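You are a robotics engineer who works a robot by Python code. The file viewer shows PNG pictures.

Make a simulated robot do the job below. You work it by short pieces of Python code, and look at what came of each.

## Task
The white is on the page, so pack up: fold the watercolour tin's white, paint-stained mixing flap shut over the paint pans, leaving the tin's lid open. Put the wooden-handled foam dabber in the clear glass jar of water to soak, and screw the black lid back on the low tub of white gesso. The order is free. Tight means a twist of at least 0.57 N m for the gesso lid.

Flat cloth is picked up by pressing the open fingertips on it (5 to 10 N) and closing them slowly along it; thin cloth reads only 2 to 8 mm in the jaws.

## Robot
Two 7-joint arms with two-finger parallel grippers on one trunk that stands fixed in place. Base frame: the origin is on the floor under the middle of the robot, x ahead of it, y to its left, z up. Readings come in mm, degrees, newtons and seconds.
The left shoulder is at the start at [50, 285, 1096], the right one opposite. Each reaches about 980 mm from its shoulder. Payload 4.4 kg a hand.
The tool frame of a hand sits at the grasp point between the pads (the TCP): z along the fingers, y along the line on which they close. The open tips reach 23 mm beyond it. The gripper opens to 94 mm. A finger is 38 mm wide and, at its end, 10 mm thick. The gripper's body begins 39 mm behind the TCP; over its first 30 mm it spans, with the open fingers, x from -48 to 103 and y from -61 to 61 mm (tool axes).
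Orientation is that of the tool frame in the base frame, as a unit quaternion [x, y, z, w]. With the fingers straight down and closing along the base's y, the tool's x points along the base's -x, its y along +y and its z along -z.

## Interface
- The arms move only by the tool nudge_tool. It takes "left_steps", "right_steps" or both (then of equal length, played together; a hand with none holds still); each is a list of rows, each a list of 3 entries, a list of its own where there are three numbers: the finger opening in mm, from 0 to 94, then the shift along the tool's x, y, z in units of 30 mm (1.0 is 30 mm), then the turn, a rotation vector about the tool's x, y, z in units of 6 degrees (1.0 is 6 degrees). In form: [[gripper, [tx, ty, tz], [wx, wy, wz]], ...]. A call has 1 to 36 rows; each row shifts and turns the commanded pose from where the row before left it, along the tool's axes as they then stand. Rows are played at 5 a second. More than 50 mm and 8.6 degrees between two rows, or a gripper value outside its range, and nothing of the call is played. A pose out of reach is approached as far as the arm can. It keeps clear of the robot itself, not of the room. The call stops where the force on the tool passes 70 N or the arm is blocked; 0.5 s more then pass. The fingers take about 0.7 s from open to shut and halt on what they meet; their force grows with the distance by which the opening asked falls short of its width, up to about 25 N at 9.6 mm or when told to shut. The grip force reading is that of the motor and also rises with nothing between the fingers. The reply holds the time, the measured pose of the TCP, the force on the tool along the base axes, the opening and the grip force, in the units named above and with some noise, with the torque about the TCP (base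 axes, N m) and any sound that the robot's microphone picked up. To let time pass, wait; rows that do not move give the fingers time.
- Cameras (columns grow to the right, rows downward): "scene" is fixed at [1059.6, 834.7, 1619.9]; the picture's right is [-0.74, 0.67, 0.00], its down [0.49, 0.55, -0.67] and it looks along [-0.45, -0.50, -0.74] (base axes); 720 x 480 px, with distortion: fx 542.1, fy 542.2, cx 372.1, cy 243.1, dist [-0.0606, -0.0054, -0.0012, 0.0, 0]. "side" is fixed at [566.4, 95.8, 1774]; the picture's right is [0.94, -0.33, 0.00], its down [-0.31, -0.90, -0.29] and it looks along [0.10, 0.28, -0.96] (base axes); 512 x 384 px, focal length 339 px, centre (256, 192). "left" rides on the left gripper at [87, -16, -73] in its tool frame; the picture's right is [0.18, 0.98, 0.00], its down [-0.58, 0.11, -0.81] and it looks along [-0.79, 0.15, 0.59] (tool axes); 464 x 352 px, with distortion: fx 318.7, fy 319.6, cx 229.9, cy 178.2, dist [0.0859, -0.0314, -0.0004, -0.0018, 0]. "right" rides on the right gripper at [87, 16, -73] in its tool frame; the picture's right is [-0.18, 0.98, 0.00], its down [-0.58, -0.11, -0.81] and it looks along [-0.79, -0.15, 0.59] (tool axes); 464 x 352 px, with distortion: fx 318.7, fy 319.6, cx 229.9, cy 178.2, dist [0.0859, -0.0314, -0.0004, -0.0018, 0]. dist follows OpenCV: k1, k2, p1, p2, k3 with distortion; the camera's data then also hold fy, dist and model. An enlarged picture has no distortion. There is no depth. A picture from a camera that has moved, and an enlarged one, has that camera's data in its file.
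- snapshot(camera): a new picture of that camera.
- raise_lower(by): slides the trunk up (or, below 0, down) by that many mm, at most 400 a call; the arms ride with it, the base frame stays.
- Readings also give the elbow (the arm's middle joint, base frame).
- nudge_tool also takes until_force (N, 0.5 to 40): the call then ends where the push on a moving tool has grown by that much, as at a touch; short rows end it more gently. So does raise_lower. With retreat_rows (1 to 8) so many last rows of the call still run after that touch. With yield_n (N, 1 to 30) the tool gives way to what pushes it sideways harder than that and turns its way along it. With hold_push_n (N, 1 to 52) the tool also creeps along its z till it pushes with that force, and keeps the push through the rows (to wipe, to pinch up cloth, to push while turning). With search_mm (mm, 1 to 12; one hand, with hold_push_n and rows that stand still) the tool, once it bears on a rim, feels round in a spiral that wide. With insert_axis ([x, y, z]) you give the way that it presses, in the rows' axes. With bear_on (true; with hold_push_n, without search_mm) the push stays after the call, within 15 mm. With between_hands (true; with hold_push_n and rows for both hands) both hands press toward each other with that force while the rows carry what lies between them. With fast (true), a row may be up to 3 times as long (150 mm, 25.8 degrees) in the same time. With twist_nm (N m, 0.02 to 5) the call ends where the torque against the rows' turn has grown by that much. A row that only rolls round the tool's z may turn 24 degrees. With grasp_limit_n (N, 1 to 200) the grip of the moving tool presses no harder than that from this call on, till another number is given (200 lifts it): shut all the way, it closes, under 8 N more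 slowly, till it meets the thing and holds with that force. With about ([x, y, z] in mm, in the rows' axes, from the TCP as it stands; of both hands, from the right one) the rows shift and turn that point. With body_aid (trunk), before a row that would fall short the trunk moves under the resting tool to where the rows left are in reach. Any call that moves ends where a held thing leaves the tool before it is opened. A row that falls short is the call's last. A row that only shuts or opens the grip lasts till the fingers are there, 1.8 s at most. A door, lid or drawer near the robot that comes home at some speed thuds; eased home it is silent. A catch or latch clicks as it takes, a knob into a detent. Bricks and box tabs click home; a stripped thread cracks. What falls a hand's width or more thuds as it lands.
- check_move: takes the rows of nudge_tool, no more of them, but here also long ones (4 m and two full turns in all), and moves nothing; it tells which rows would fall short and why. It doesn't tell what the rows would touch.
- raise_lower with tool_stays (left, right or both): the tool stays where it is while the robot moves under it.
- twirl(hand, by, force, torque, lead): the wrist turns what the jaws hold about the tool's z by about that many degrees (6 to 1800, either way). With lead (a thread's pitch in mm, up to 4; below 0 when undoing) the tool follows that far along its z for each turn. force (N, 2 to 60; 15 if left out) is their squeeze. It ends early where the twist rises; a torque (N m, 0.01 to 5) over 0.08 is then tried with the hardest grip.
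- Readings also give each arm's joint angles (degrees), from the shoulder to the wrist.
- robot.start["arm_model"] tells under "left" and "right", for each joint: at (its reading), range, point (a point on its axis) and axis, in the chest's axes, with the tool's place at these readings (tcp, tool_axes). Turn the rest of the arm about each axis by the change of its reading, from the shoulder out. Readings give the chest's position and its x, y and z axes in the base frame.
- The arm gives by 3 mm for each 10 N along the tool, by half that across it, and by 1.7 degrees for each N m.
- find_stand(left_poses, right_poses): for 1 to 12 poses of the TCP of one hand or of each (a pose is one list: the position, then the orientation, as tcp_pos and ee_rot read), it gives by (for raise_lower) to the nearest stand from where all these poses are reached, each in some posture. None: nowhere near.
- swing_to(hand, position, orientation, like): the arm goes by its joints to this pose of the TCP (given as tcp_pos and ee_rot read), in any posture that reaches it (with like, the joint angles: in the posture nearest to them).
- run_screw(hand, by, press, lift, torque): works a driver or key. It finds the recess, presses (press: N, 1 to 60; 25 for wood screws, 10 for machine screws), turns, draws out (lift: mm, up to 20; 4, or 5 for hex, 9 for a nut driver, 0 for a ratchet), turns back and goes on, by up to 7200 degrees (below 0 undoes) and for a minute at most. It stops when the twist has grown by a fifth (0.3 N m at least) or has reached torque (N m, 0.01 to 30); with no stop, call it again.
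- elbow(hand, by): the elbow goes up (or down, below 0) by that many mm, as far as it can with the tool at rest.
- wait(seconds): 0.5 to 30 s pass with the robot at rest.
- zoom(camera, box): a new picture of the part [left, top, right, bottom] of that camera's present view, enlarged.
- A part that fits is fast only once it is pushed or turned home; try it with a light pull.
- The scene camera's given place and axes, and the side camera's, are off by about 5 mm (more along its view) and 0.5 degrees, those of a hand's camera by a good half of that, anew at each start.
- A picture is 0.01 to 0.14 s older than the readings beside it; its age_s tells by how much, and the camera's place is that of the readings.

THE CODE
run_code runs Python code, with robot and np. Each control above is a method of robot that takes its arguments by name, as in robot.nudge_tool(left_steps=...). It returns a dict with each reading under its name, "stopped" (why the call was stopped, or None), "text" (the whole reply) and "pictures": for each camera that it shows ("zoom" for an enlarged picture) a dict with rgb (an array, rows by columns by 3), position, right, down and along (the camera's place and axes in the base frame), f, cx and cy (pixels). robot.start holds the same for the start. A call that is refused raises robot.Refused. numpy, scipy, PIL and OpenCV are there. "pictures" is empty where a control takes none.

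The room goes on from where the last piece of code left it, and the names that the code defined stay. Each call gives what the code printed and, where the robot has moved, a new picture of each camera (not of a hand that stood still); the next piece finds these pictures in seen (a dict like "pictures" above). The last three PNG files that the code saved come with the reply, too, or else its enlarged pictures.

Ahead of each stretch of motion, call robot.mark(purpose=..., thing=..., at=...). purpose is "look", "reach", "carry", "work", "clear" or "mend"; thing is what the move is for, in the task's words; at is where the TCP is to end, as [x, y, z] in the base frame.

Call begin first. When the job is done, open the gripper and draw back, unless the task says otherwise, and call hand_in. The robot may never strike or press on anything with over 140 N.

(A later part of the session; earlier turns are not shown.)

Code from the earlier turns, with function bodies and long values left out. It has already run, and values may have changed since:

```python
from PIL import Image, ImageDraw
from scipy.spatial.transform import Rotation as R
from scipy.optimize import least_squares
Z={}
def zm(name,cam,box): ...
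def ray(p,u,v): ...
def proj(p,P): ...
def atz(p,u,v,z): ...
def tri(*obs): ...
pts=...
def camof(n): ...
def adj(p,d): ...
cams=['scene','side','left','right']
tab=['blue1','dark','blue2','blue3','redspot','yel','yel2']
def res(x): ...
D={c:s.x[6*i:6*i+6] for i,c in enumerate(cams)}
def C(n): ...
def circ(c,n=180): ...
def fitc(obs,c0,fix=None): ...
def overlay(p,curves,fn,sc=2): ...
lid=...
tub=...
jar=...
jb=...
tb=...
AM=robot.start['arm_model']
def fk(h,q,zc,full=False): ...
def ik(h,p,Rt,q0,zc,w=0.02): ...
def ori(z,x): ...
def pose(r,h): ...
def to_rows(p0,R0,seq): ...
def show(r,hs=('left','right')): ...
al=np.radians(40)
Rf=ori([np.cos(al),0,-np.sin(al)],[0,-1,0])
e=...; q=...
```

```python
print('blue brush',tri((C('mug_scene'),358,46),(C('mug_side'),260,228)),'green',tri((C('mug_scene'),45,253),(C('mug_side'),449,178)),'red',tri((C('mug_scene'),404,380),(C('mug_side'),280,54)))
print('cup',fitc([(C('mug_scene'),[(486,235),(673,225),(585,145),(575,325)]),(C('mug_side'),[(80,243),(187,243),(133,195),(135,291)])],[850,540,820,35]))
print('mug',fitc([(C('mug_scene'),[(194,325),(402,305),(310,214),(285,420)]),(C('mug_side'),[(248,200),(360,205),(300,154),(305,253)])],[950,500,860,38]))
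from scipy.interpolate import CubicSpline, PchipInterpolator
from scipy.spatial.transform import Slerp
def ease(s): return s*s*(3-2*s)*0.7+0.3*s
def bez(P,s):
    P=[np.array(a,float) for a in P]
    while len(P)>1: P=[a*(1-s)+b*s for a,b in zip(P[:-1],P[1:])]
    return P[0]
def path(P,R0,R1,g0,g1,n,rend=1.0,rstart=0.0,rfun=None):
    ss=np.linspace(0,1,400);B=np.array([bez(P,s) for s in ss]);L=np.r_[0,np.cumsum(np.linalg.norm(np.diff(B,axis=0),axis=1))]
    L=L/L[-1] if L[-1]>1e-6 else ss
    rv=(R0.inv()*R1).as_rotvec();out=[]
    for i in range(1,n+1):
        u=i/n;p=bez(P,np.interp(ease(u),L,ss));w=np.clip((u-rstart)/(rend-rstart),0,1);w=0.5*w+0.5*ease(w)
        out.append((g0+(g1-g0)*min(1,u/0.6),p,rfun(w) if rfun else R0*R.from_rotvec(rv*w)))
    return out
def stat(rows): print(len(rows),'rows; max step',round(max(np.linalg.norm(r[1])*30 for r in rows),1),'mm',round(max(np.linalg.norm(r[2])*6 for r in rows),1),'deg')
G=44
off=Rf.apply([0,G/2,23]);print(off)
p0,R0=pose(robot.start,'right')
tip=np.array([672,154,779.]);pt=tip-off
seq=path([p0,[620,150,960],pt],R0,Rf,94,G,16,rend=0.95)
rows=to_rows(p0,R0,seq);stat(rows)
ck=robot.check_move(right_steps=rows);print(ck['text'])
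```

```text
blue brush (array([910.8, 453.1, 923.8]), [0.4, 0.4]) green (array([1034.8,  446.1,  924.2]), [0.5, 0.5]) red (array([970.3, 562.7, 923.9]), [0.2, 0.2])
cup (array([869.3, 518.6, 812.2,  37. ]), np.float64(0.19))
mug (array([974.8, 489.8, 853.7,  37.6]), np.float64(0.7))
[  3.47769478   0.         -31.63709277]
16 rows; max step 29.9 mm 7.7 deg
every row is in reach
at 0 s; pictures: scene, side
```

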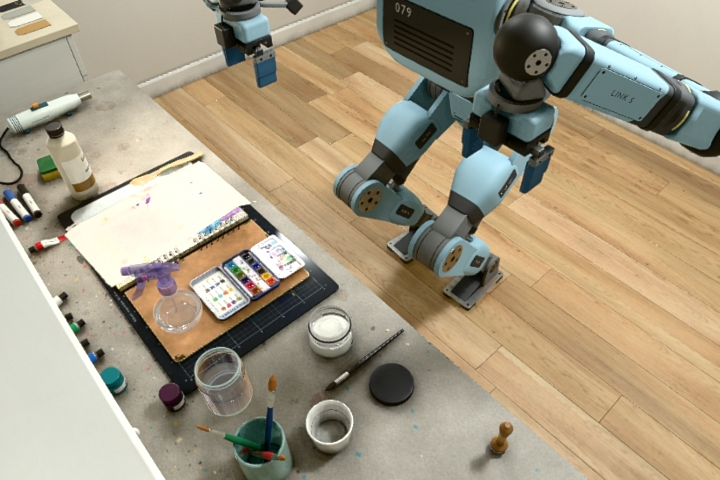

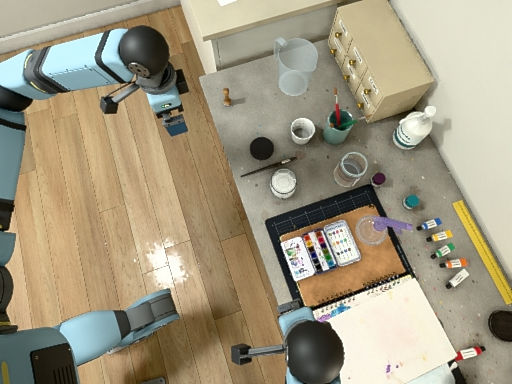

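```python
tip=np.array([671,154,781.]);pt=tip-off
seq=path([p0,[615,150,930],pt],R0,Rf,94,G,16,rend=0.95)
rows=to_rows(p0,R0,seq);stat(rows)
robot.mark(purpose='reach',thing="watercolour tin's mixing flap",at=[float(a) for a in pt])
r=robot.nudge_tool(right_steps=rows);show(r,['right'])
p,Rc=pose(r,'right');print(p-pt,np.degrees((Rc*Rf.inv()).as_rotvec()))
```

```text
16 rows; max step 29.7 mm 7.7 deg
t 3.6 stopped None chest [-0.2, -0.1, 1097.3]
right {'tcp_pos': [670.2, 153.5, 811.4], 'ee_rot': [-0.641, 0.641, -0.301, 0.297], 'wrist_force': [0.0, -0.8, 0.3], 'torque': [-0.01, 0.0, -0.01], 'opening': 44.1, 'finger_force': 0.1, 'joint angles': [90.0, -9.6, -117.2, 72.1, 43.5, -66.5, 14.5], 'elbow': [462.0, -197.3, 1088.0]}
["right joints allow a turn about the tool's z of: [210.0, -200.0]"]
[ 2.67769478 -0.5        -1.23709277] [-0.29366334 -0.014212   -0.13693747]
at 4 s; pictures: scene, right, side
```

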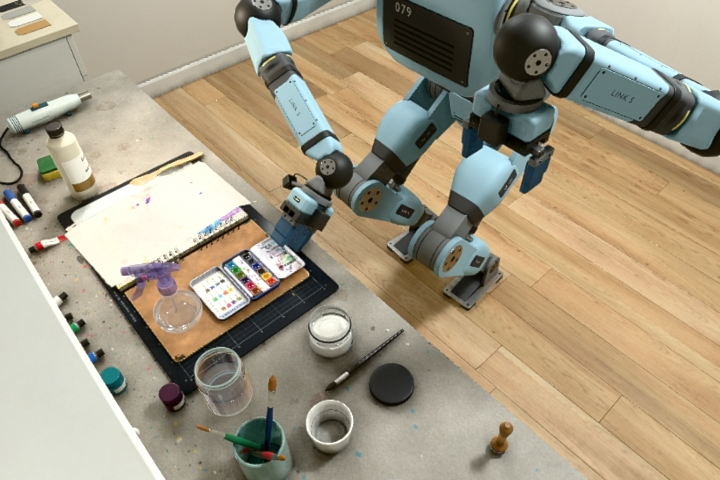

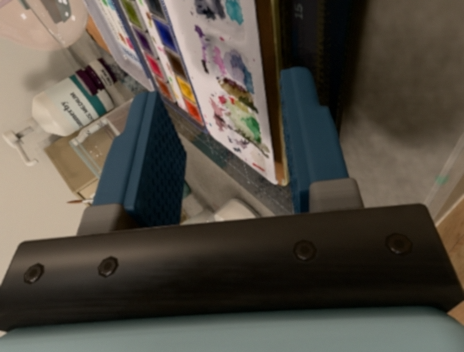

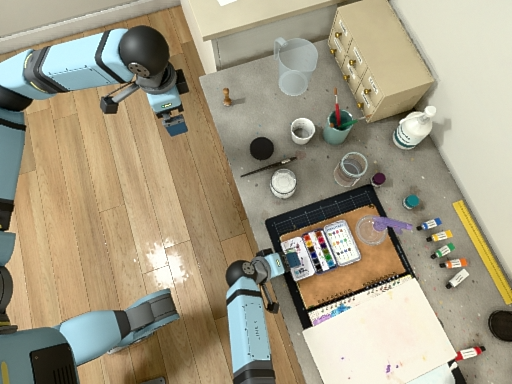

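```python
zm('f_right1','right',[180,0,380,220])
def line(a,b,n=40): return np.linspace(a,b,n)
p,Rc=pose(r,'right')
fin=np.vstack([p+Rc.apply(line([19,22,23],[-19,22,23])),p+Rc.apply(line([19,32,23],[-19,32,23])),p+Rc.apply(line([19,22,23],[19,22,-20]))])
overlay(C('f_right1'),[line([683.5,100,779.5],[682.5,208,779.5]),line([688.6,60,767],[688.2,228,767]),fin,line([660,60,761],[660,260,761]),line([682.5,210,779.5],[747,210,779.5]),np.array([[699.5,208.1,777.6],[738.9,195.6,779.1],[725.2,149.5,780.5]])],'a.png',3)
print(p+Rc.apply([0,22,23]))
```

```text
[673.68533839 153.32952951 779.76420767]
at 4 s; pictures: a.png
```

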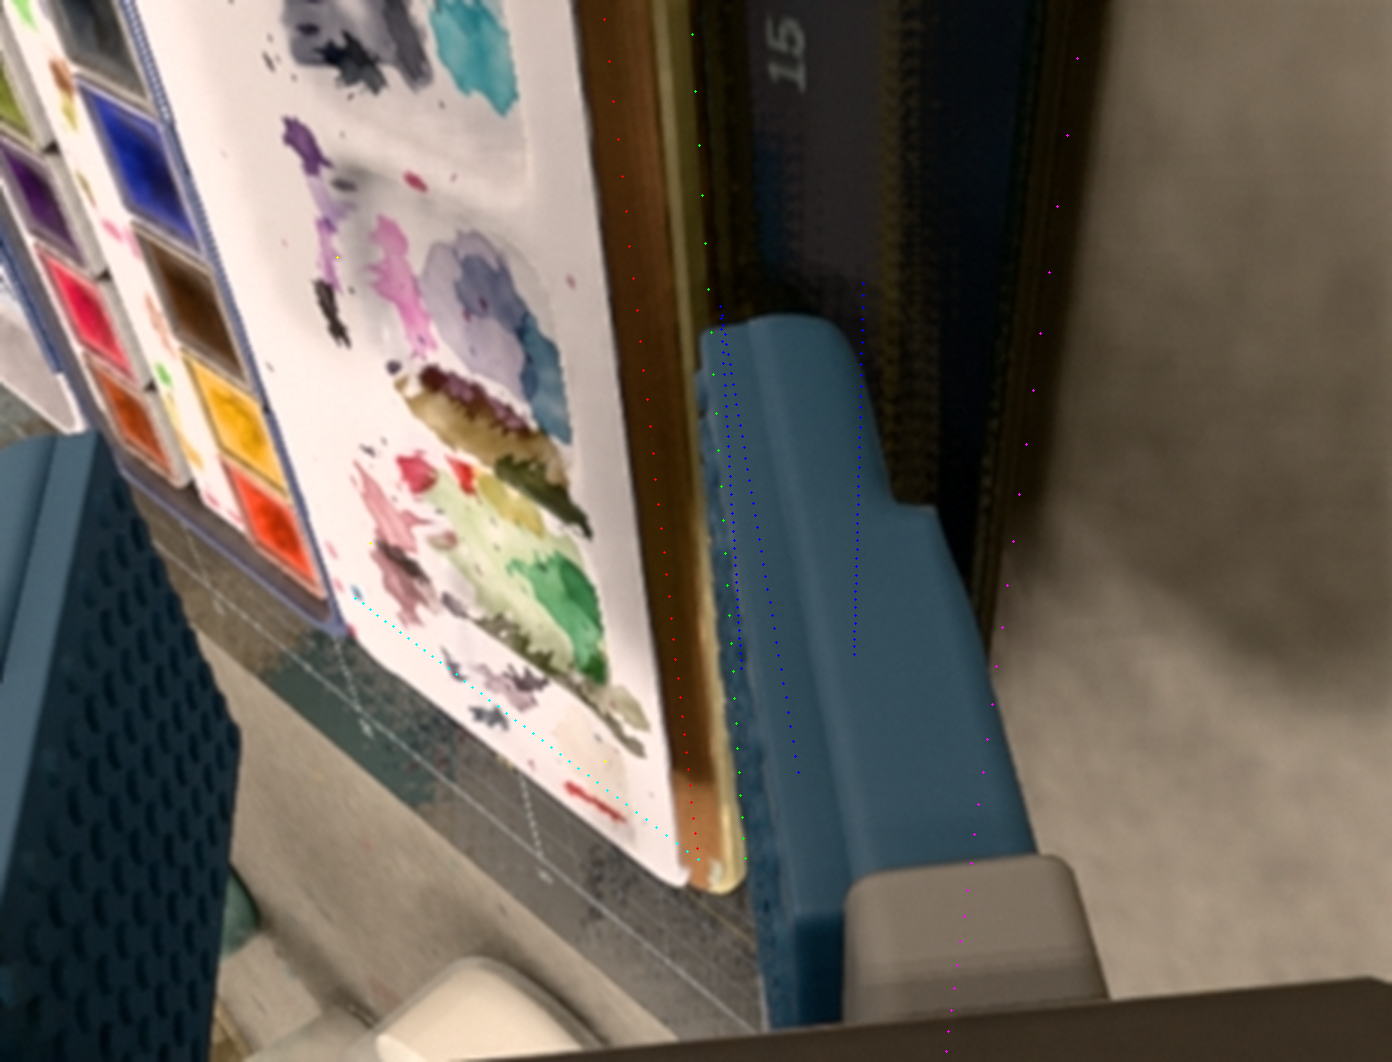

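```python
def adj(p,d):
    q=dict(p);A=np.stack([p['right'],p['down'],p['along']],1)
    Rm=R.from_rotvec(A@np.radians(d[3:])).as_matrix()
    q['position']=np.array(p['position'])+A@d[:3]
    for a in('right','down','along'): q[a]=Rm@np.array(p[a])
    return q
pts['f_reddot']=[('flap_scene',320,159),('f_right1',138,60.3)]
pts['f_dark'].append(('f_right1',109,102));pts['f_bluedot'].append(('f_right1',118.7,197));pts['f_redstreak'].append(('f_right1',198,266.5))
pts['pan_verm'].append(('f_right1',90,176.5));pts['pan_sienna'].append(('f_right1',45,140))
pts['mat15']=[('flap_side',160,305),('f_right1',261.5,17)]
pts['f_dot2']=[('flap_scene',276,192),('f_right1',99,45)]
sig={'scene':(4,.4),'side':(4,.4),'left':(2,.3),'right':(2,.3)}
def bundle(skip=('f_cornerL','f_cornerR','nb_corner','f_green','greenblot'),verbose=True):
    global D,PT,ZT
    use=[k for k in pts if k not in skip]
    X0=np.array([tri(*[(Z[n],u,v) for n,u,v in pts[k]])[0] for k in use])
    def res(x):
        D={c:x[6*i:6*i+6] for i,c in enumerate(cams)};X=x[25:].reshape(-1,3);r=[];cc={}
        for c in cams: r+=list(D[c][:3]/sig[c][0])+list(D[c][3:]/sig[c][1])
        for k,P in zip(use,X):
            for n,u,v in pts[k]:
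                if n not in cc: cc[n]=adj(Z[n],D[camof(n)])
                c=cc[n];sg=max(1.5,0.35*c['f']/np.linalg.norm(P-c['position']))
                r+=list((proj(c,P)[0]-[u,v])/sg)
            if k in tab: r.append((P[2]-x[24])/0.2)
        return np.array(r)
    s=least_squares(res,np.r_[np.zeros(24),757,X0.ravel()],loss='soft_l1')
    D={c:s.x[6*i:6*i+6] for i,c in enumerate(cams)};ZT=s.x[24]
    PT=dict(zip(use,s.x[25:].reshape(-1,3)))
    print(s.cost,'table',ZT);print({c:d.round(2).tolist() for c,d in D.items()})
    if verbose:
        for k,P in PT.items():print(k,P.round(1),tri(*[(C(n),u,v) for n,u,v in pts[k]])[1])
bundle()
# flap free edge: intersect hand-camera plane with the side-camera's line
for z in (779,780,781,782,783):
    print(z,atz(C('f_right1'),200,70,z).round(1),atz(C('f_right1'),220,230,z).round(1),atz(C('flap_side'),99,112,z).round(1),atz(C('flap_side'),186,338,z).round(1),atz(C('flap_scene'),335,78,z).round(1))
for z in (764,766,768,770): print(z,atz(C('f_right1'),232,70,z).round(1),atz(C('flap_scene'),285,76,z).round(1))
for z in (758,760,762,764): print(z,atz(C('f_right1'),358,70,z).round(1),atz(C('flap_scene'),325,3,z).round(1))
```

```text
13.842815705736932 table 760.5476129575942
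{'scene': [-0.18, -0.87, 1.06, 0.15, 0.03, 0.24], 'side': [-1.77, -0.32, 10.68, -0.05, -0.03, 0.05], 'left': [0.52, 0.59, -0.38, -0.04, 0.29, -0.24], 'right': [0.75, -0.4, -1.2, 0.06, 0.13, 0.1]}
blue1 [791.6 472.3 760.5] [0.2, 0.2, 0.3]
btip [825.8 453.2 767.4] [0.2, 0.3, 0.3]
bend [636.2 452.7 763.8] [0.1, 0.1]
dark [675.1 410.  760.6] [0.5, 0.4, 0.1]
blue2 [736.7 577.9 760.5] [0.2, 0.3, 0.3]
dabtop [679.6 715.7 843.7] [0.1, 0.2, 0.1]
blue3 [663.2 780.8 760.6] [0.1, 0.2, 0.1]
pan_black [758.8 114.9 780.4] [0.6, 0.9, 0.4]
pan_sky [795.3 112.8 781. ] [0.3, 0.3, 0.6]
pan_sienna [794.5 202.4 780.2] [0.7, 0.2, 0.3, 0.5]
pan_verm [759.1 202.9 780.7] [0.5, 1.0, 1.0, 0.4]
umber [863.3 131.7 773.3] [0.1, 0.4, 0.3]
black [828.1 131.  773.9] [0.3, 0.7, 0.5]
redspot [819.5 351.3 760.5] [0.5, 0.7, 0.3]
yel [832.8 336.7 760.5] [0.2, 0.2, 0.2, 0.3]
f_bluedot [736.2 199.4 782.2] [0.2, 0.3, 0.3]
f_reddot [702.6 132.9 782.5] [0.1, 0.1]
f_redstreak [696.9 211.4 779.9] [0.2, 0.4, 0.2]
f_cyan [694.9 120.  780.4] [0.1, 0.1]
f_dark [722.5 152.9 782.5] [0.3, 0.3, 0.3]
f_notchL [733.7 214.2 780.8] [0.5, 0.5]
mat5 [677.8 223.  765.5] [0.1, 0.1]
yel2 [650.  100.4 760.6] [0.1, 0.1]
mat15 [677.8 123.4 766.3] [0.1, 0.1]
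f_dot2 [719.  134.3 782.4] [0.3, 0.3]
779 [684.1 130.9 779. ] [683.7 183.1 779. ] [680.6 208.7 779. ] [682.1 106.6 779. ] [680.  107.2 779. ]
780 [682.9 130.  780. ] [682.5 181.4 780. ] [680.5 208.6 780. ] [681.9 106.6 780. ] [680.5 108.  780. ]
781 [681.7 129.  781. ] [681.3 179.6 781. ] [680.4 208.4 781. ] [681.8 106.6 781. ] [680.9 108.9 781. ]
782 [680.5 128.1 782. ] [680.1 177.9 782. ] [680.3 208.3 782. ] [681.7 106.6 782. ] [681.4 109.8 782. ]
783 [679.3 127.1 783. ] [678.9 176.2 783. ] [680.2 208.2 783. ] [681.6 106.6 783. ] [681.8 110.6 783. ]
764 [690. 141. 764.] [683.5  83.8 764. ]
766 [687.9 139.2 766. ] [684.4  85.5 766. ]
768 [685.8 137.4 768. ] [685.3  87.3 768. ]
770 [683.6 135.6 770. ] [686.2  89.  770. ]
758 [658.9 133.4 758. ] [654.9  61.9 758. ]
760 [657.6 131.9 760. ] [655.9  63.7 760. ]
762 [656.3 130.4 762. ] [656.8  65.5 762. ]
764 [655.  128.9 764. ] [657.8  67.3 764. ]
at 4 s; pictures: none, as the robot has not moved
```

```python
H=np.array([744.7,156,782.])
def arc(phi,rad): return H+rad*np.array([-np.cos(np.radians(phi)),0,np.sin(np.radians(phi))])
p,Rc=pose(r,'right')
tips=[[679,154,776.3],[686.5,154.5,775.8],[688,155,780]]+[arc(a,b) for a,b in[(6,56),(16,55),(28,54),(40,53),(52,53)]]
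seq=[(G,np.array(t)-off,Rf) for t in tips]
rows=to_rows(p,Rc,seq);stat(rows)
robot.mark(purpose='work',thing="watercolour tin's mixing flap",at=[float(a) for a in seq[-1][1]])
r=robot.nudge_tool(right_steps=rows,until_force=5);show(r,['right'])
p,Rc=pose(r,'right');print(p+Rc.apply([0,22,23]),tips[-1])
zm('t_scene','scene',[180,200,340,330]);
```

```text
8 rows; max step 11.4 mm 0.3 deg
t 6.8 stopped None chest [-0.3, -0.1, 1097.7]
right {'tcp_pos': [705.0, 154.3, 856.8], 'ee_rot': [-0.641, 0.641, -0.297, 0.302], 'wrist_force': [-0.4, 0.3, -0.3], 'torque': [-0.02, 0.01, 0.0], 'opening': 44.2, 'finger_force': 0.0, 'joint angles': [92.7, -9.5, -114.9, 67.8, 47.7, -63.7, 8.4], 'elbow': [461.8, -198.4, 1111.1]}
["right joints allow a turn about the tool's z of: [210.0, -190.0]"]
[708.52574325 154.51306964 825.16894349] [712.06994181 156.         823.76456994]
at 7 s; pictures: scene, right, side, 030_zoom.png
```

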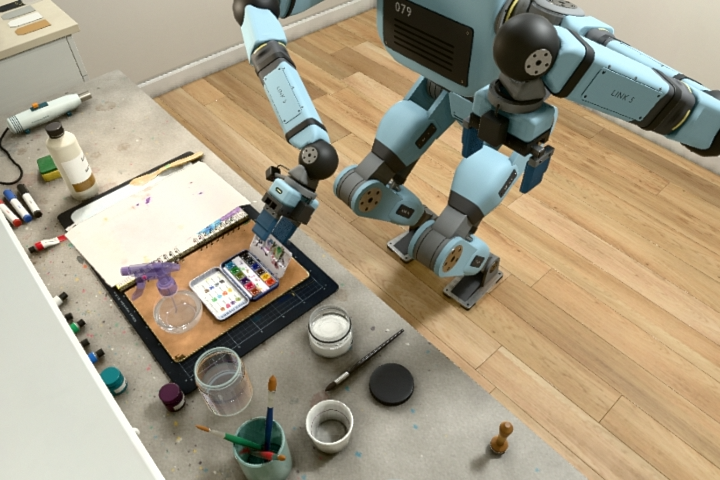

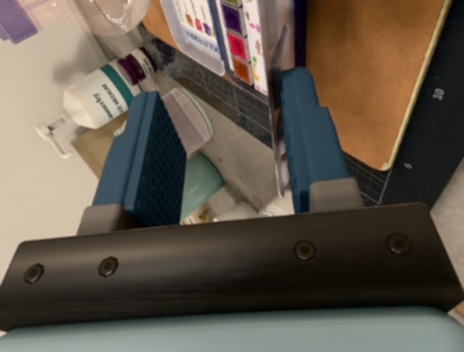

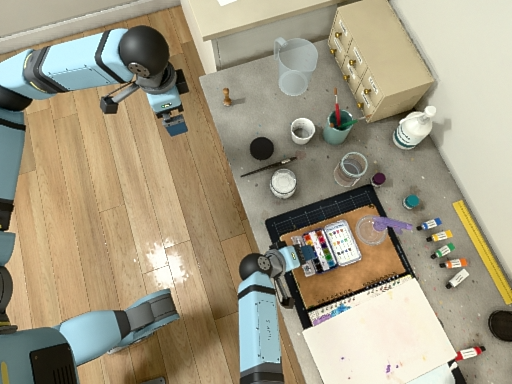

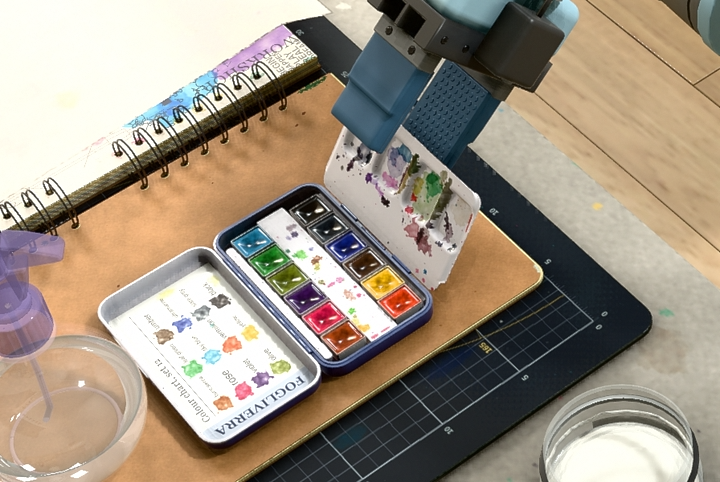

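```python
def apply_rows(p,Rc,rows):
    for g,t,w in rows:
        p=p+Rc.apply(np.array(t)*30);Rc=Rc*R.from_rotvec(np.radians(np.array(w)*6))
    return p,Rc
cmd={'right':apply_rows(pt,Rf,rows),'left':pose(robot.start,'left')}
print(cmd['right'][0]-p)
def go(h,seq,**kw):
    global r
    rows=to_rows(*cmd[h],seq);stat(rows)
    r=robot.nudge_tool(**{h+'_steps':rows},**kw);show(r,[h])
    if r['stopped'] or kw.get('hold_push_n') or kw.get('yield_n'): cmd[h]=pose(r,h)
    else: cmd[h]=(np.array(seq[-1][1],float),seq[-1][2])
    pm,Rm=pose(r,h);print('err',(pm-seq[-1][1]).round(1),np.degrees((Rm*seq[-1][2].inv()).as_rotvec()).round(2))
    return r
tips=[arc(a,b) for a,b in[(62,53),(74,53),(86,53),(98,53),(110,53),(122,53),(134,53)]]
seq=[(G,np.array(t)-off,Rf) for t in tips]
robot.mark(purpose='work',thing="watercolour tin's mixing flap",at=[float(a) for a in seq[-1][1]])
go('right',seq,until_force=5)
zm('t_scene','scene',[180,200,340,330]);
```

```text
[ 0.91965191  2.06623024 -0.15829752]
7 rows; max step 11.1 mm 0.3 deg
t 10.3 stopped None chest [1.6, -0.5, 1097.1]
right {'tcp_pos': [778.6, 156.3, 852.1], 'ee_rot': [0.643, -0.64, 0.296, -0.298], 'wrist_force': [0.8, -0.2, 0.1], 'torque': [0.0, -0.01, -0.04], 'opening': 44.1, 'finger_force': 0.1, 'joint angles': [88.5, -13.8, -113.7, 49.2, 51.3, -56.0, -4.0], 'elbow': [453.8, -164.6, 1078.3]}
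["right joints allow a turn about the tool's z of: [210.0, -170.0]", 'heard: thud']
err [0.6 0.3 0.3] [0.04 0.31 0.29]
at 10 s; pictures: scene, right, side, 033_zoom.png
```

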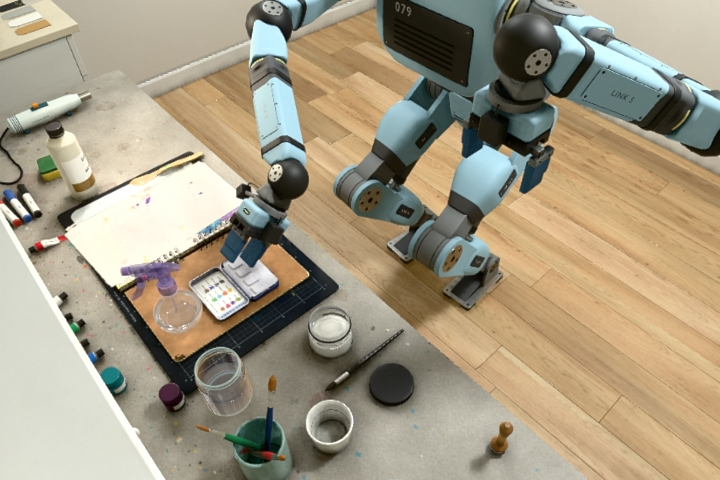

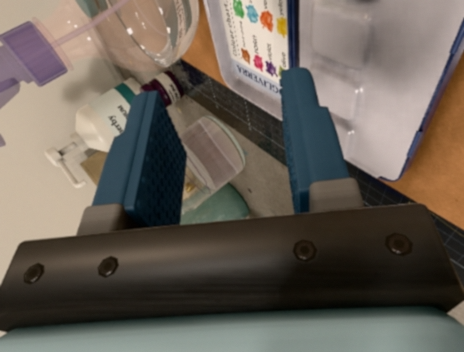

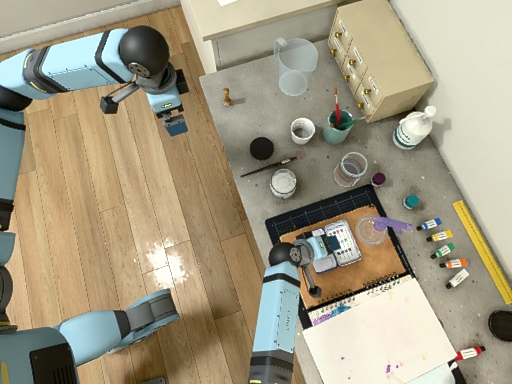

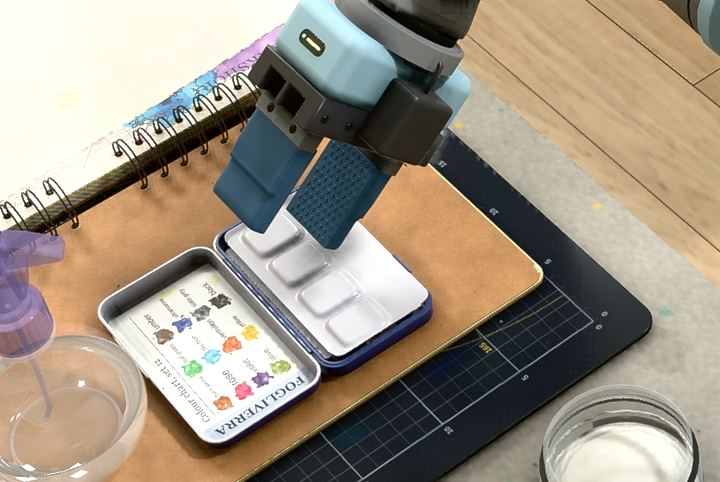

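```python
zm('fc_scene','scene',[215,240,293,310]);zm('fc_right','right',[200,0,464,200])
fl=np.vstack([line([808.5,103,782.5],[808.5,214,782.5]),line([745,214,782.5],[808.5,214,782.5]),line([745,103,782.5],[745,214,782.5])])
overlay(C('fc_scene'),[fl],'a.png');overlay(C('fc_right'),[fl],'b.png',3)
```

```text
at 10 s; pictures: a.png, b.png
```

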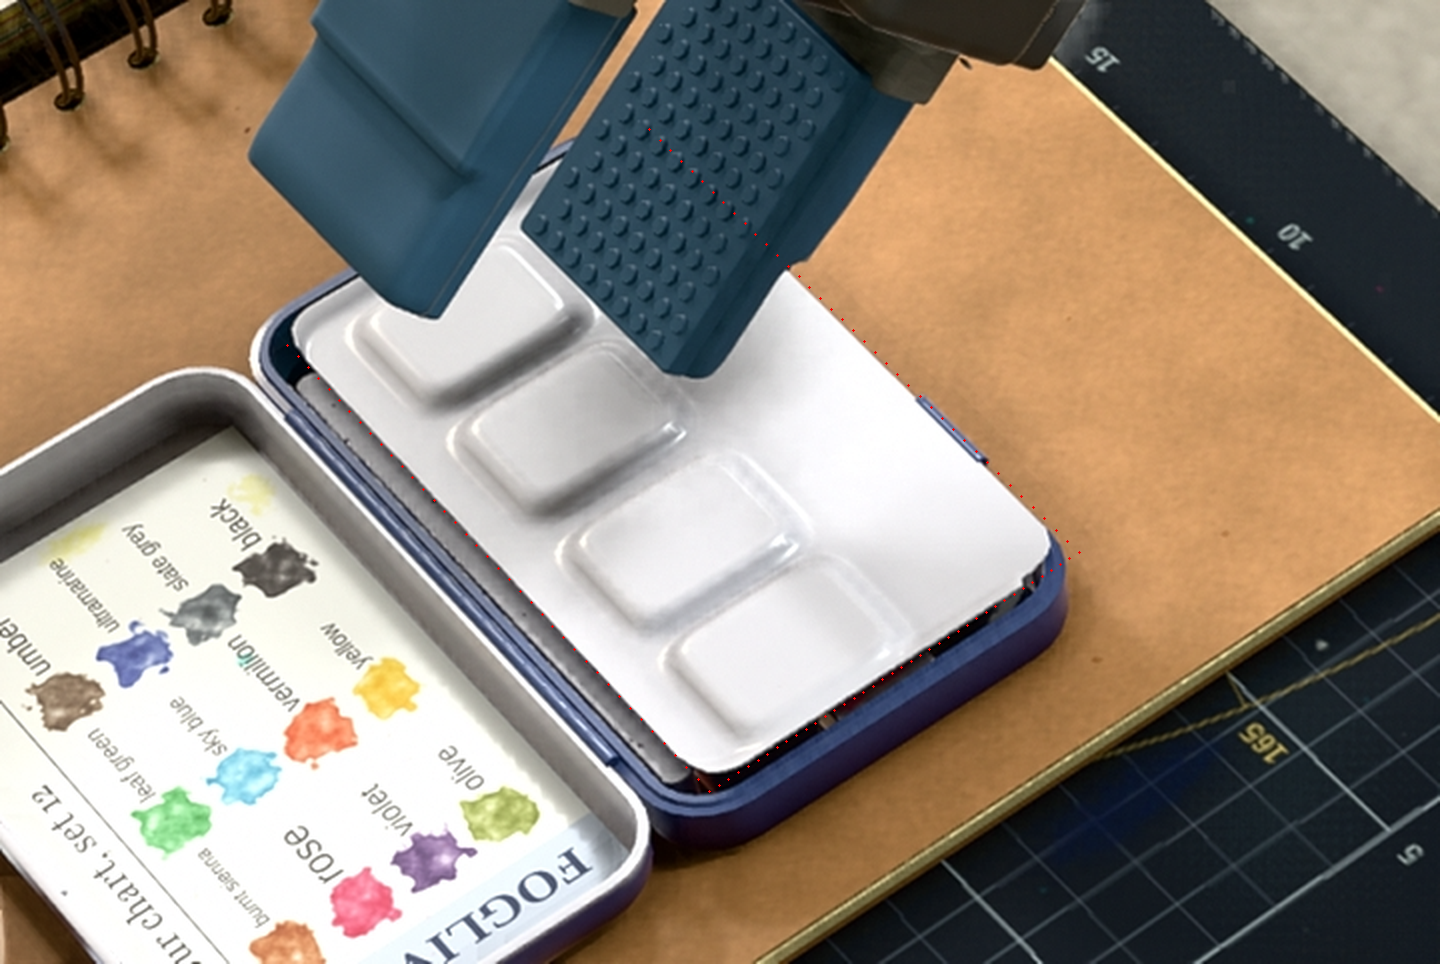

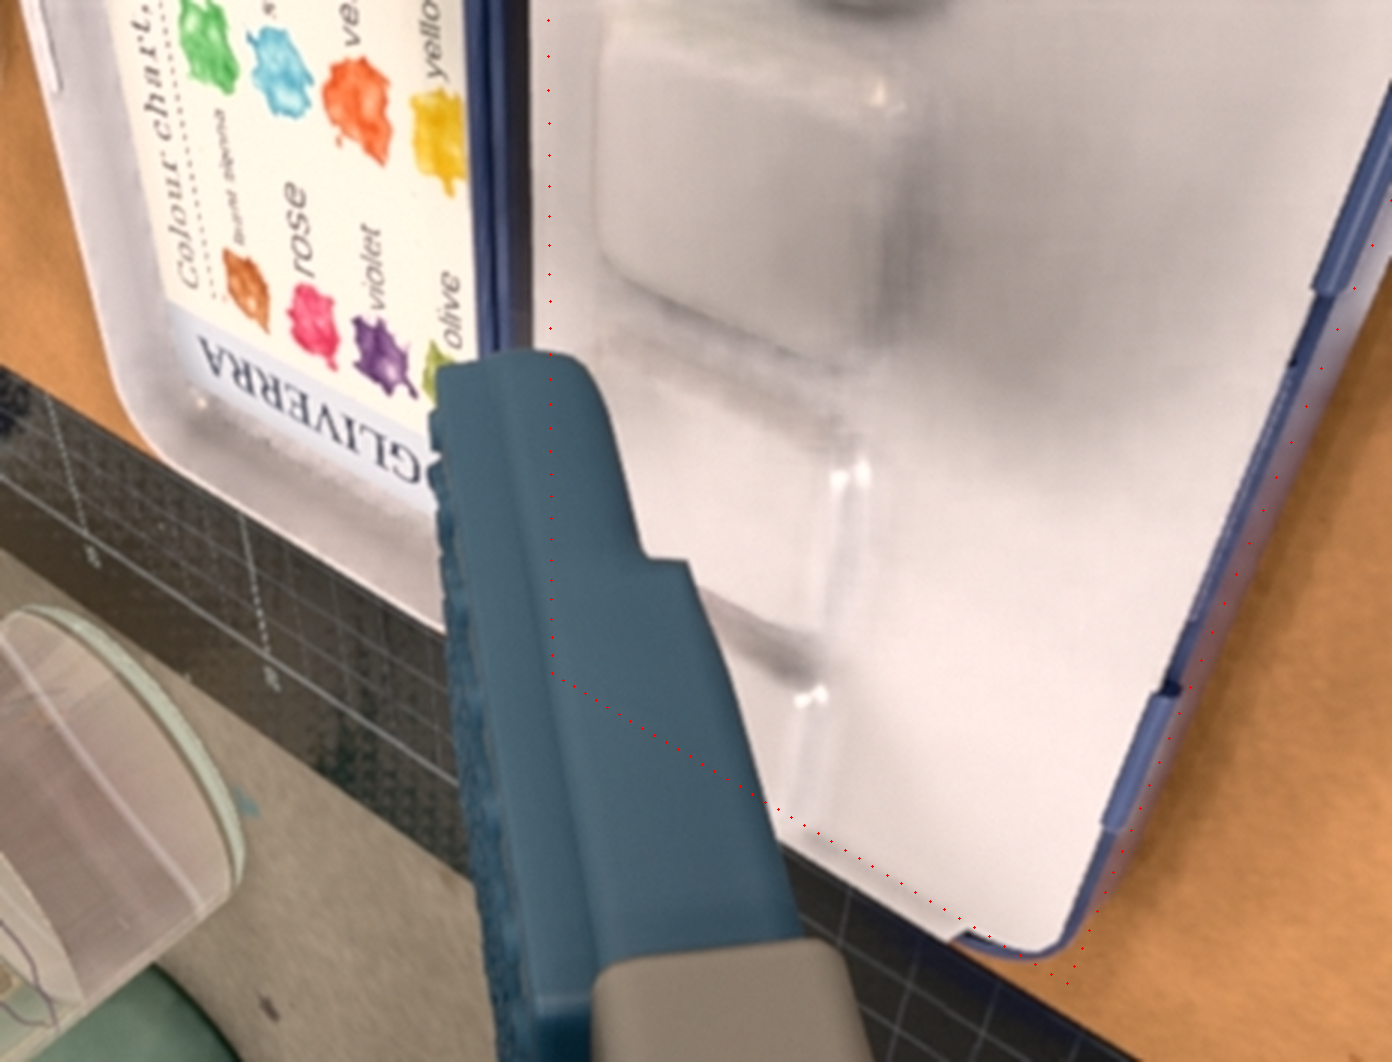

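```python
def refit():
    global lid,tub,jar,jb,tb
    lid,e=fitc([(C('tub_scene'),[(398,352),(576,352),(485,271),(488,432)]),(C('tub_side'),[(135,110),(250,110),(192,57),(193,162)]),(C('tub_left'),[(283,125),(398,130),(340,79),(340,180)])],[708,513,772,38]);print('lid',lid,e)
    tub,e=fitc([(C('tub_scene'),[(156,105),(320,105),(237,39),(238,172)]),(C('tub_side'),[(241,263),(359,265),(299,211),(300,318)])],[728,380,815,34]);print('tub',tub,e)
    jar,e=fitc([(C('jar_scene'),[(194,200),(416,155),(322,82),(280,273),(390,105),(228,130),(365,240)]),(C('jar_side'),[(186,160),(335,176),(252,99),(265,239)])],[905,360,860,34]);print('jar',jar,e)
    tb,e=fitc([(C('tub_scene'),[(245,251),(333,180),(170,218),(305,228)]),(C('tub_side'),[(290,353),(231,295),(335,338)])],[728,380,760,40],{2:762});print('tubb',tb,e)
refit()
def handcam(h,p,Rc):
    s=1 if h=='right' else -1
    c=dict(robot.start['pictures'][h]);p0,R0=pose(robot.start,h);dR=Rc*R0.inv()
    c['position']=p+dR.apply(c['position']-p0)
    for a in('right','down','along'): c[a]=dR.apply(c[a])
    return c
for P in ([640,130,900],[640,130,940],[680,130,930],[660,100,930]):
    print(P,proj(handcam('right',np.array(P,float),Rf),[[749.5,378.5,824],[749.5,378.5,761],[952,347,860],[952,347,761]]).round().tolist())
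# dabber profile
for n,uv in (('dab_left',[(234,245),(314,240),(222,150),(262,140),(176,115),(279,105)]),('dab_side',[(223,152),(274,150),(241,205),(272,205),(227,240),(297,240)]),('dab_scene',[(312,135),(421,160),(297,235),(358,250),(238,275),(383,285)])):
    c=C(n);o=[]
    for (a,b) in zip(uv[::2],uv[1::2]):
        O,d1=ray(c,*a);_,d2=ray(c,*b);dm=(d1+d2)/2
        t=((PT['dabtop'][:2]-O[:2])@dm[:2])/(dm[:2]@dm[:2]);o.append((round(O[2]+t*dm[2],1),round(np.linalg.norm(d1-d2)*t,1),(O+t*dm)[:2].round(1)))
    print(n,o)
```

```text
lid [730.8 520.1 771.7  38.1] 0.37
tub [749.8 378.7 824.   35.6] 0.72
jar [950.5 347.3 859.5  36.1] 0.86
tubb [749.2 378.3 762.   39.1] 0.76
[640, 130, 900] [[257.0, 204.0], [293.0, 173.0], [143.0, 126.0], [196.0, 90.0]]
[640, 130, 940] [[280.0, 184.0], [315.0, 155.0], [165.0, 111.0], [216.0, 77.0]]
[680, 130, 930] [[299.0, 208.0], [335.0, 176.0], [174.0, 128.0], [227.0, 91.0]]
[660, 100, 930] [[287.0, 211.0], [321.0, 181.0], [173.0, 135.0], [223.0, 101.0]]
dab_left [(np.float64(829.5), np.float64(20.9), array([679.2, 716. ])), (np.float64(783.4), np.float64(11.2), array([678.8, 716.5])), (np.float64(764.8), np.float64(29.4), array([679.3, 716. ]))]
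dab_side [(np.float64(831.8), np.float64(20.1), array([679.3, 715.7])), (np.float64(793.6), np.float64(12.6), array([679.3, 715.7])), (np.float64(767.4), np.float64(29.2), array([679.5, 715.7]))]
dab_scene [(np.float64(831.2), np.float64(20.9), array([679.5, 715.9])), (np.float64(785.7), np.float64(12.3), array([679.4, 716.2])), (np.float64(766.2), np.float64(29.3), array([679.5, 716.1]))]
at 10 s; pictures: none, as the robot has not moved
```

```python
pr=np.array([615,135,915.])
print(proj(handcam('right',pr,Rf),[[749.5,378.5,824],[749.5,378.5,761],[952,347,860],[952,347,761]]).round().tolist())
seq=path([cmd['right'][0],[730,150,910],pr],Rf,Rf,G,94,7)
robot.mark(purpose='clear',thing="watercolour tin's mixing flap",at=pr.tolist())
go('right',seq)
def tilt(beta,yaw):
    b=np.radians(beta);h=np.array([np.cos(np.radians(yaw)),np.sin(np.radians(yaw)),0]);up=np.array([0,0,1.])
    return ori(np.sin(b)*h-np.cos(b)*up,-np.cos(b)*h-np.sin(b)*up)
KN=np.array([10,0,14.])
for beta in (45,50,55):
    q=r['left_joint angles']
    for P,yaw in (([679.4,716,831],15),([760,420,950],8),([951,347,950],3),([951,347,857],3)):
        Rt=tilt(beta,yaw);q,e=ik('left',np.array(P)-Rt.apply(KN),Rt,q,1096);print(beta,q.round(),round(e,1),fk('left',q,1096,True)[2][3].round())
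```

```text
[[252.0, 183.0], [287.0, 154.0], [141.0, 111.0], [193.0, 76.0]]
7 rows; max step 34.8 mm 0.0 deg
t 12.1 stopped None chest [0.2, -0.2, 1098.6]
right {'tcp_pos': [616.5, 134.8, 913.5], 'ee_rot': [-0.64, 0.642, -0.298, 0.3], 'wrist_force': [-0.3, 0.4, -0.2], 'torque': [0.0, 0.03, 0.03], 'opening': 91.8, 'finger_force': 0.0, 'joint angles': [100.4, -4.3, -112.2, 88.5, 49.4, -74.7, 16.7], 'elbow': [460.6, -233.1, 1164.5]}
["right joints allow a turn about the tool's z of: [210.0, -180.0]"]
err [ 1.5 -0.2 -1.5] [ 0.22 -0.01 -0.08]
45 [ 73.  74. -87.  77.  66. -35.  31.] 0.0 [ 177.  684. 1059.]
45 [ 85.  55. -85.  91.  53. -60.  53.] 0.0 [ 306.  618. 1076.]
45 [ 86.  23. -81.  39.  64. -50.  25.] 0.0 [ 444.  431. 1071.]
45 [ 80.  21. -82.  36.  63. -43.  26.] 0.0 [ 443.  419. 1027.]
50 [ 71.  75. -86.  79.  59. -30.  38.] 0.0 [ 169.  686. 1057.]
50 [ 83.  56. -84.  93.  47. -57.  56.] 0.0 [ 299.  623. 1067.]
50 [ 85.  25. -80.  44.  58. -46.  30.] 0.0 [ 437.  447. 1062.]
50 [ 78.  23. -81.  40.  56. -39.  32.] 0.0 [ 436.  434. 1020.]
55 [ 67.  76. -83.  80.  49. -25.  47.] 0.0 [ 161.  688. 1052.]
55 [ 79.  57. -81.  95.  39. -55.  59.] 0.0 [ 292.  626. 1054.]
55 [ 83.  27. -79.  48.  52. -42.  36.] 0.0 [ 430.  459. 1052.]
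55 [ 77.  25. -80.  44.  48. -35.  39.] 0.0 [ 429.  446. 1010.]
at 12 s; pictures: scene, right, side
```

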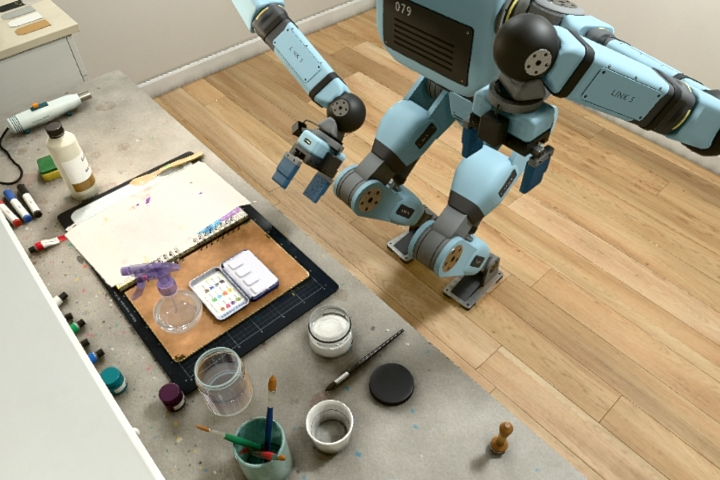

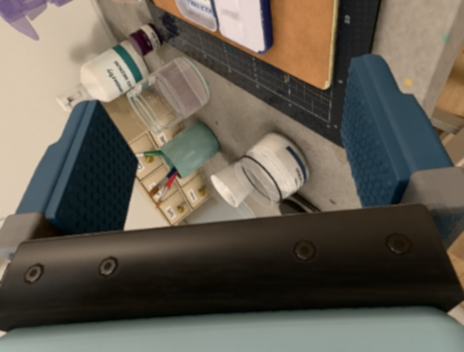

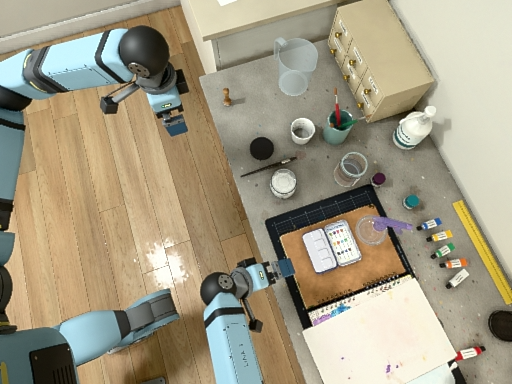

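```python
zm('tub_right','right',[210,110,350,220]);zm('jar_right','right',[105,35,235,140])
cmd['left']=(cmd['left'][0],R.from_quat([0,1,0,0]))
Rd=tilt(45,15);pd=np.array([679.4,716,831])-Rd.apply(KN)
seq=path([cmd['left'][0],pd-Rd.apply([0,0,130])+[0,0,40],pd],cmd['left'][1],Rd,94,50,15,rend=0.85)
print(robot.check_move(left_steps=to_rows(*cmd['left'],seq))['text'])
robot.mark(purpose='reach',thing='wooden-handled foam dabber',at=pd.tolist())
go('left',seq)
zm('dab_left2','left',[130,0,330,200])
```

```text
every row is in reach
15 rows; max step 36.0 mm 4.4 deg
t 15.4 stopped None chest [-0.4, 0.0, 1095.5]
left {'tcp_pos': [676.2, 716.3, 848.1], 'ee_rot': [-0.121, 0.916, 0.05, 0.379], 'wrist_force': [-0.8, -0.6, 0.1], 'torque': [-0.01, 0.01, -0.04], 'opening': 49.9, 'finger_force': 0.0, 'joint angles': [75.5, 74.5, -89.8, 77.1, 66.7, -34.1, 31.7], 'elbow': [178.0, 685.5, 1063.0]}
["left joints allow a turn about the tool's z of: [210.0, -140.0]"]
err [-0.5  1.   0.1] [-0.02  0.04  0.05]
at 15 s; pictures: scene, left, side, 039_zoom.png, 040_zoom.png, 043_zoom.png
```

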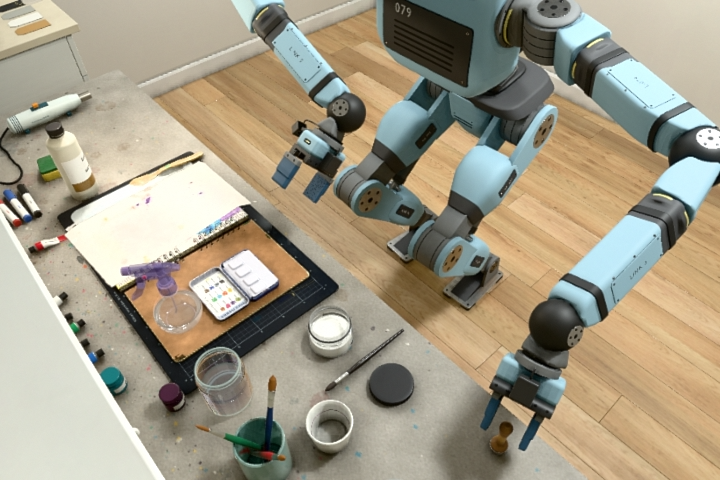

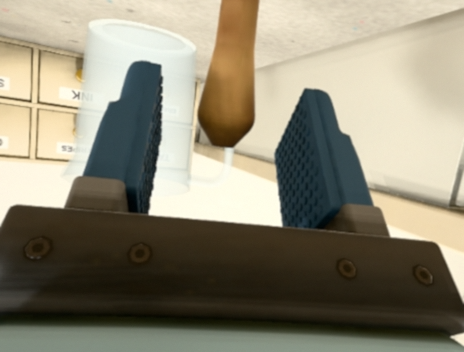

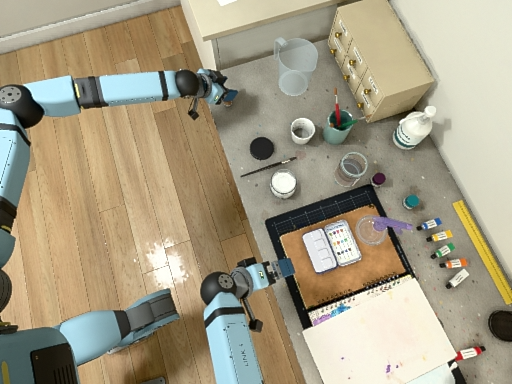

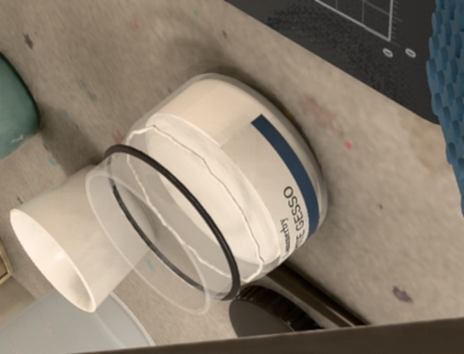

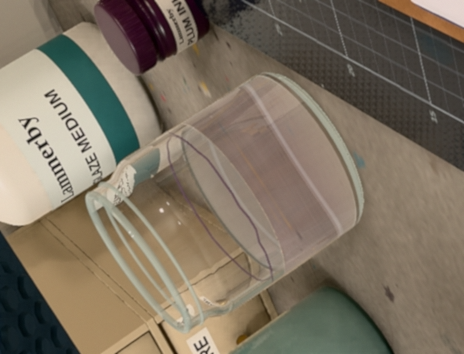

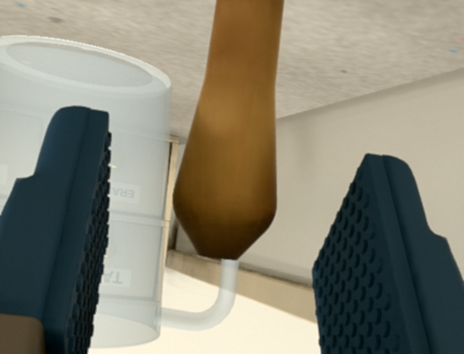

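```python
pts['dabtop'].append(('dab_left2',215,258))
pts['redspot'].append(('tub_right',349,145));pts['dark'].append(('tub_right',402,295))
bundle(verbose=False)
for k in('dabtop','redspot','dark'):print(k,PT[k].round(1),tri(*[(C(n),u,v) for n,u,v in pts[k]])[1])
p,Rc=pose(r,'left')
c=C('dab_left2');O,d1=ray(c,173,200);_,d2=ray(c,277,208);dm=(d1+d2)/2;t=((PT['dabtop'][:2]-O[:2])@dm[:2])/(dm[:2]@dm[:2])
print('knob',O+t*dm,np.linalg.norm(d1-d2)*t,Rc.inv().apply(O+t*dm-p))
jar,e=fitc([(C('jar_scene'),[(194,200),(416,155),(322,82),(280,273),(390,105),(228,130),(365,240)]),(C('jar_side'),[(186,160),(335,176),(252,99),(265,239)])],[905,360,860,34]);print('jar',jar,e)
overlay(C('jar_right'),[circ(jar),circ([jar[0],jar[1],ZT+1,39.2]),circ([jar[0],jar[1],810,37])],'a.png')
refit()
overlay(C('tub_right'),[circ(tub),circ(tb),circ([tub[0],tub[1],812,37.5]),circ(lid)],'b.png',3)
```

```text
235.12576562364814 table 759.2663256198133
{'scene': [0.87, -0.32, 1.17, 0.18, 0.02, 0.14], 'side': [-1.86, -0.37, 10.58, -0.08, -0.09, -0.02], 'left': [0.24, 0.08, -0.91, 0.08, 0.41, -0.29], 'right': [2.83, 0.05, -1.32, 0.27, -0.15, 0.08]}
dabtop [677.9 716.1 842.6] [0.0, 0.2, 0.1, 0.0]
redspot [818.  352.1 759.3] [24.8, 27.5, 24.5, 74.1]
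dark [674.  410.  759.3] [0.4, 0.7, 0.0, 0.4]
knob [677.68496892 716.68919636 831.74730291] 20.698953780961297 [ 1.04675348e+01 -7.73710238e-03  1.26569334e+01]
jar [949.8 347.8 858.2  36.2] 0.87
lid [729.4 520.4 770.5  38.2] 0.37
tub [748.7 378.9 822.9  35.6] 0.72
jar [949.8 347.8 858.2  36.2] 0.87
tubb [748.2 378.7 762.   39.4] 0.61
at 15 s; pictures: a.png, b.png
```

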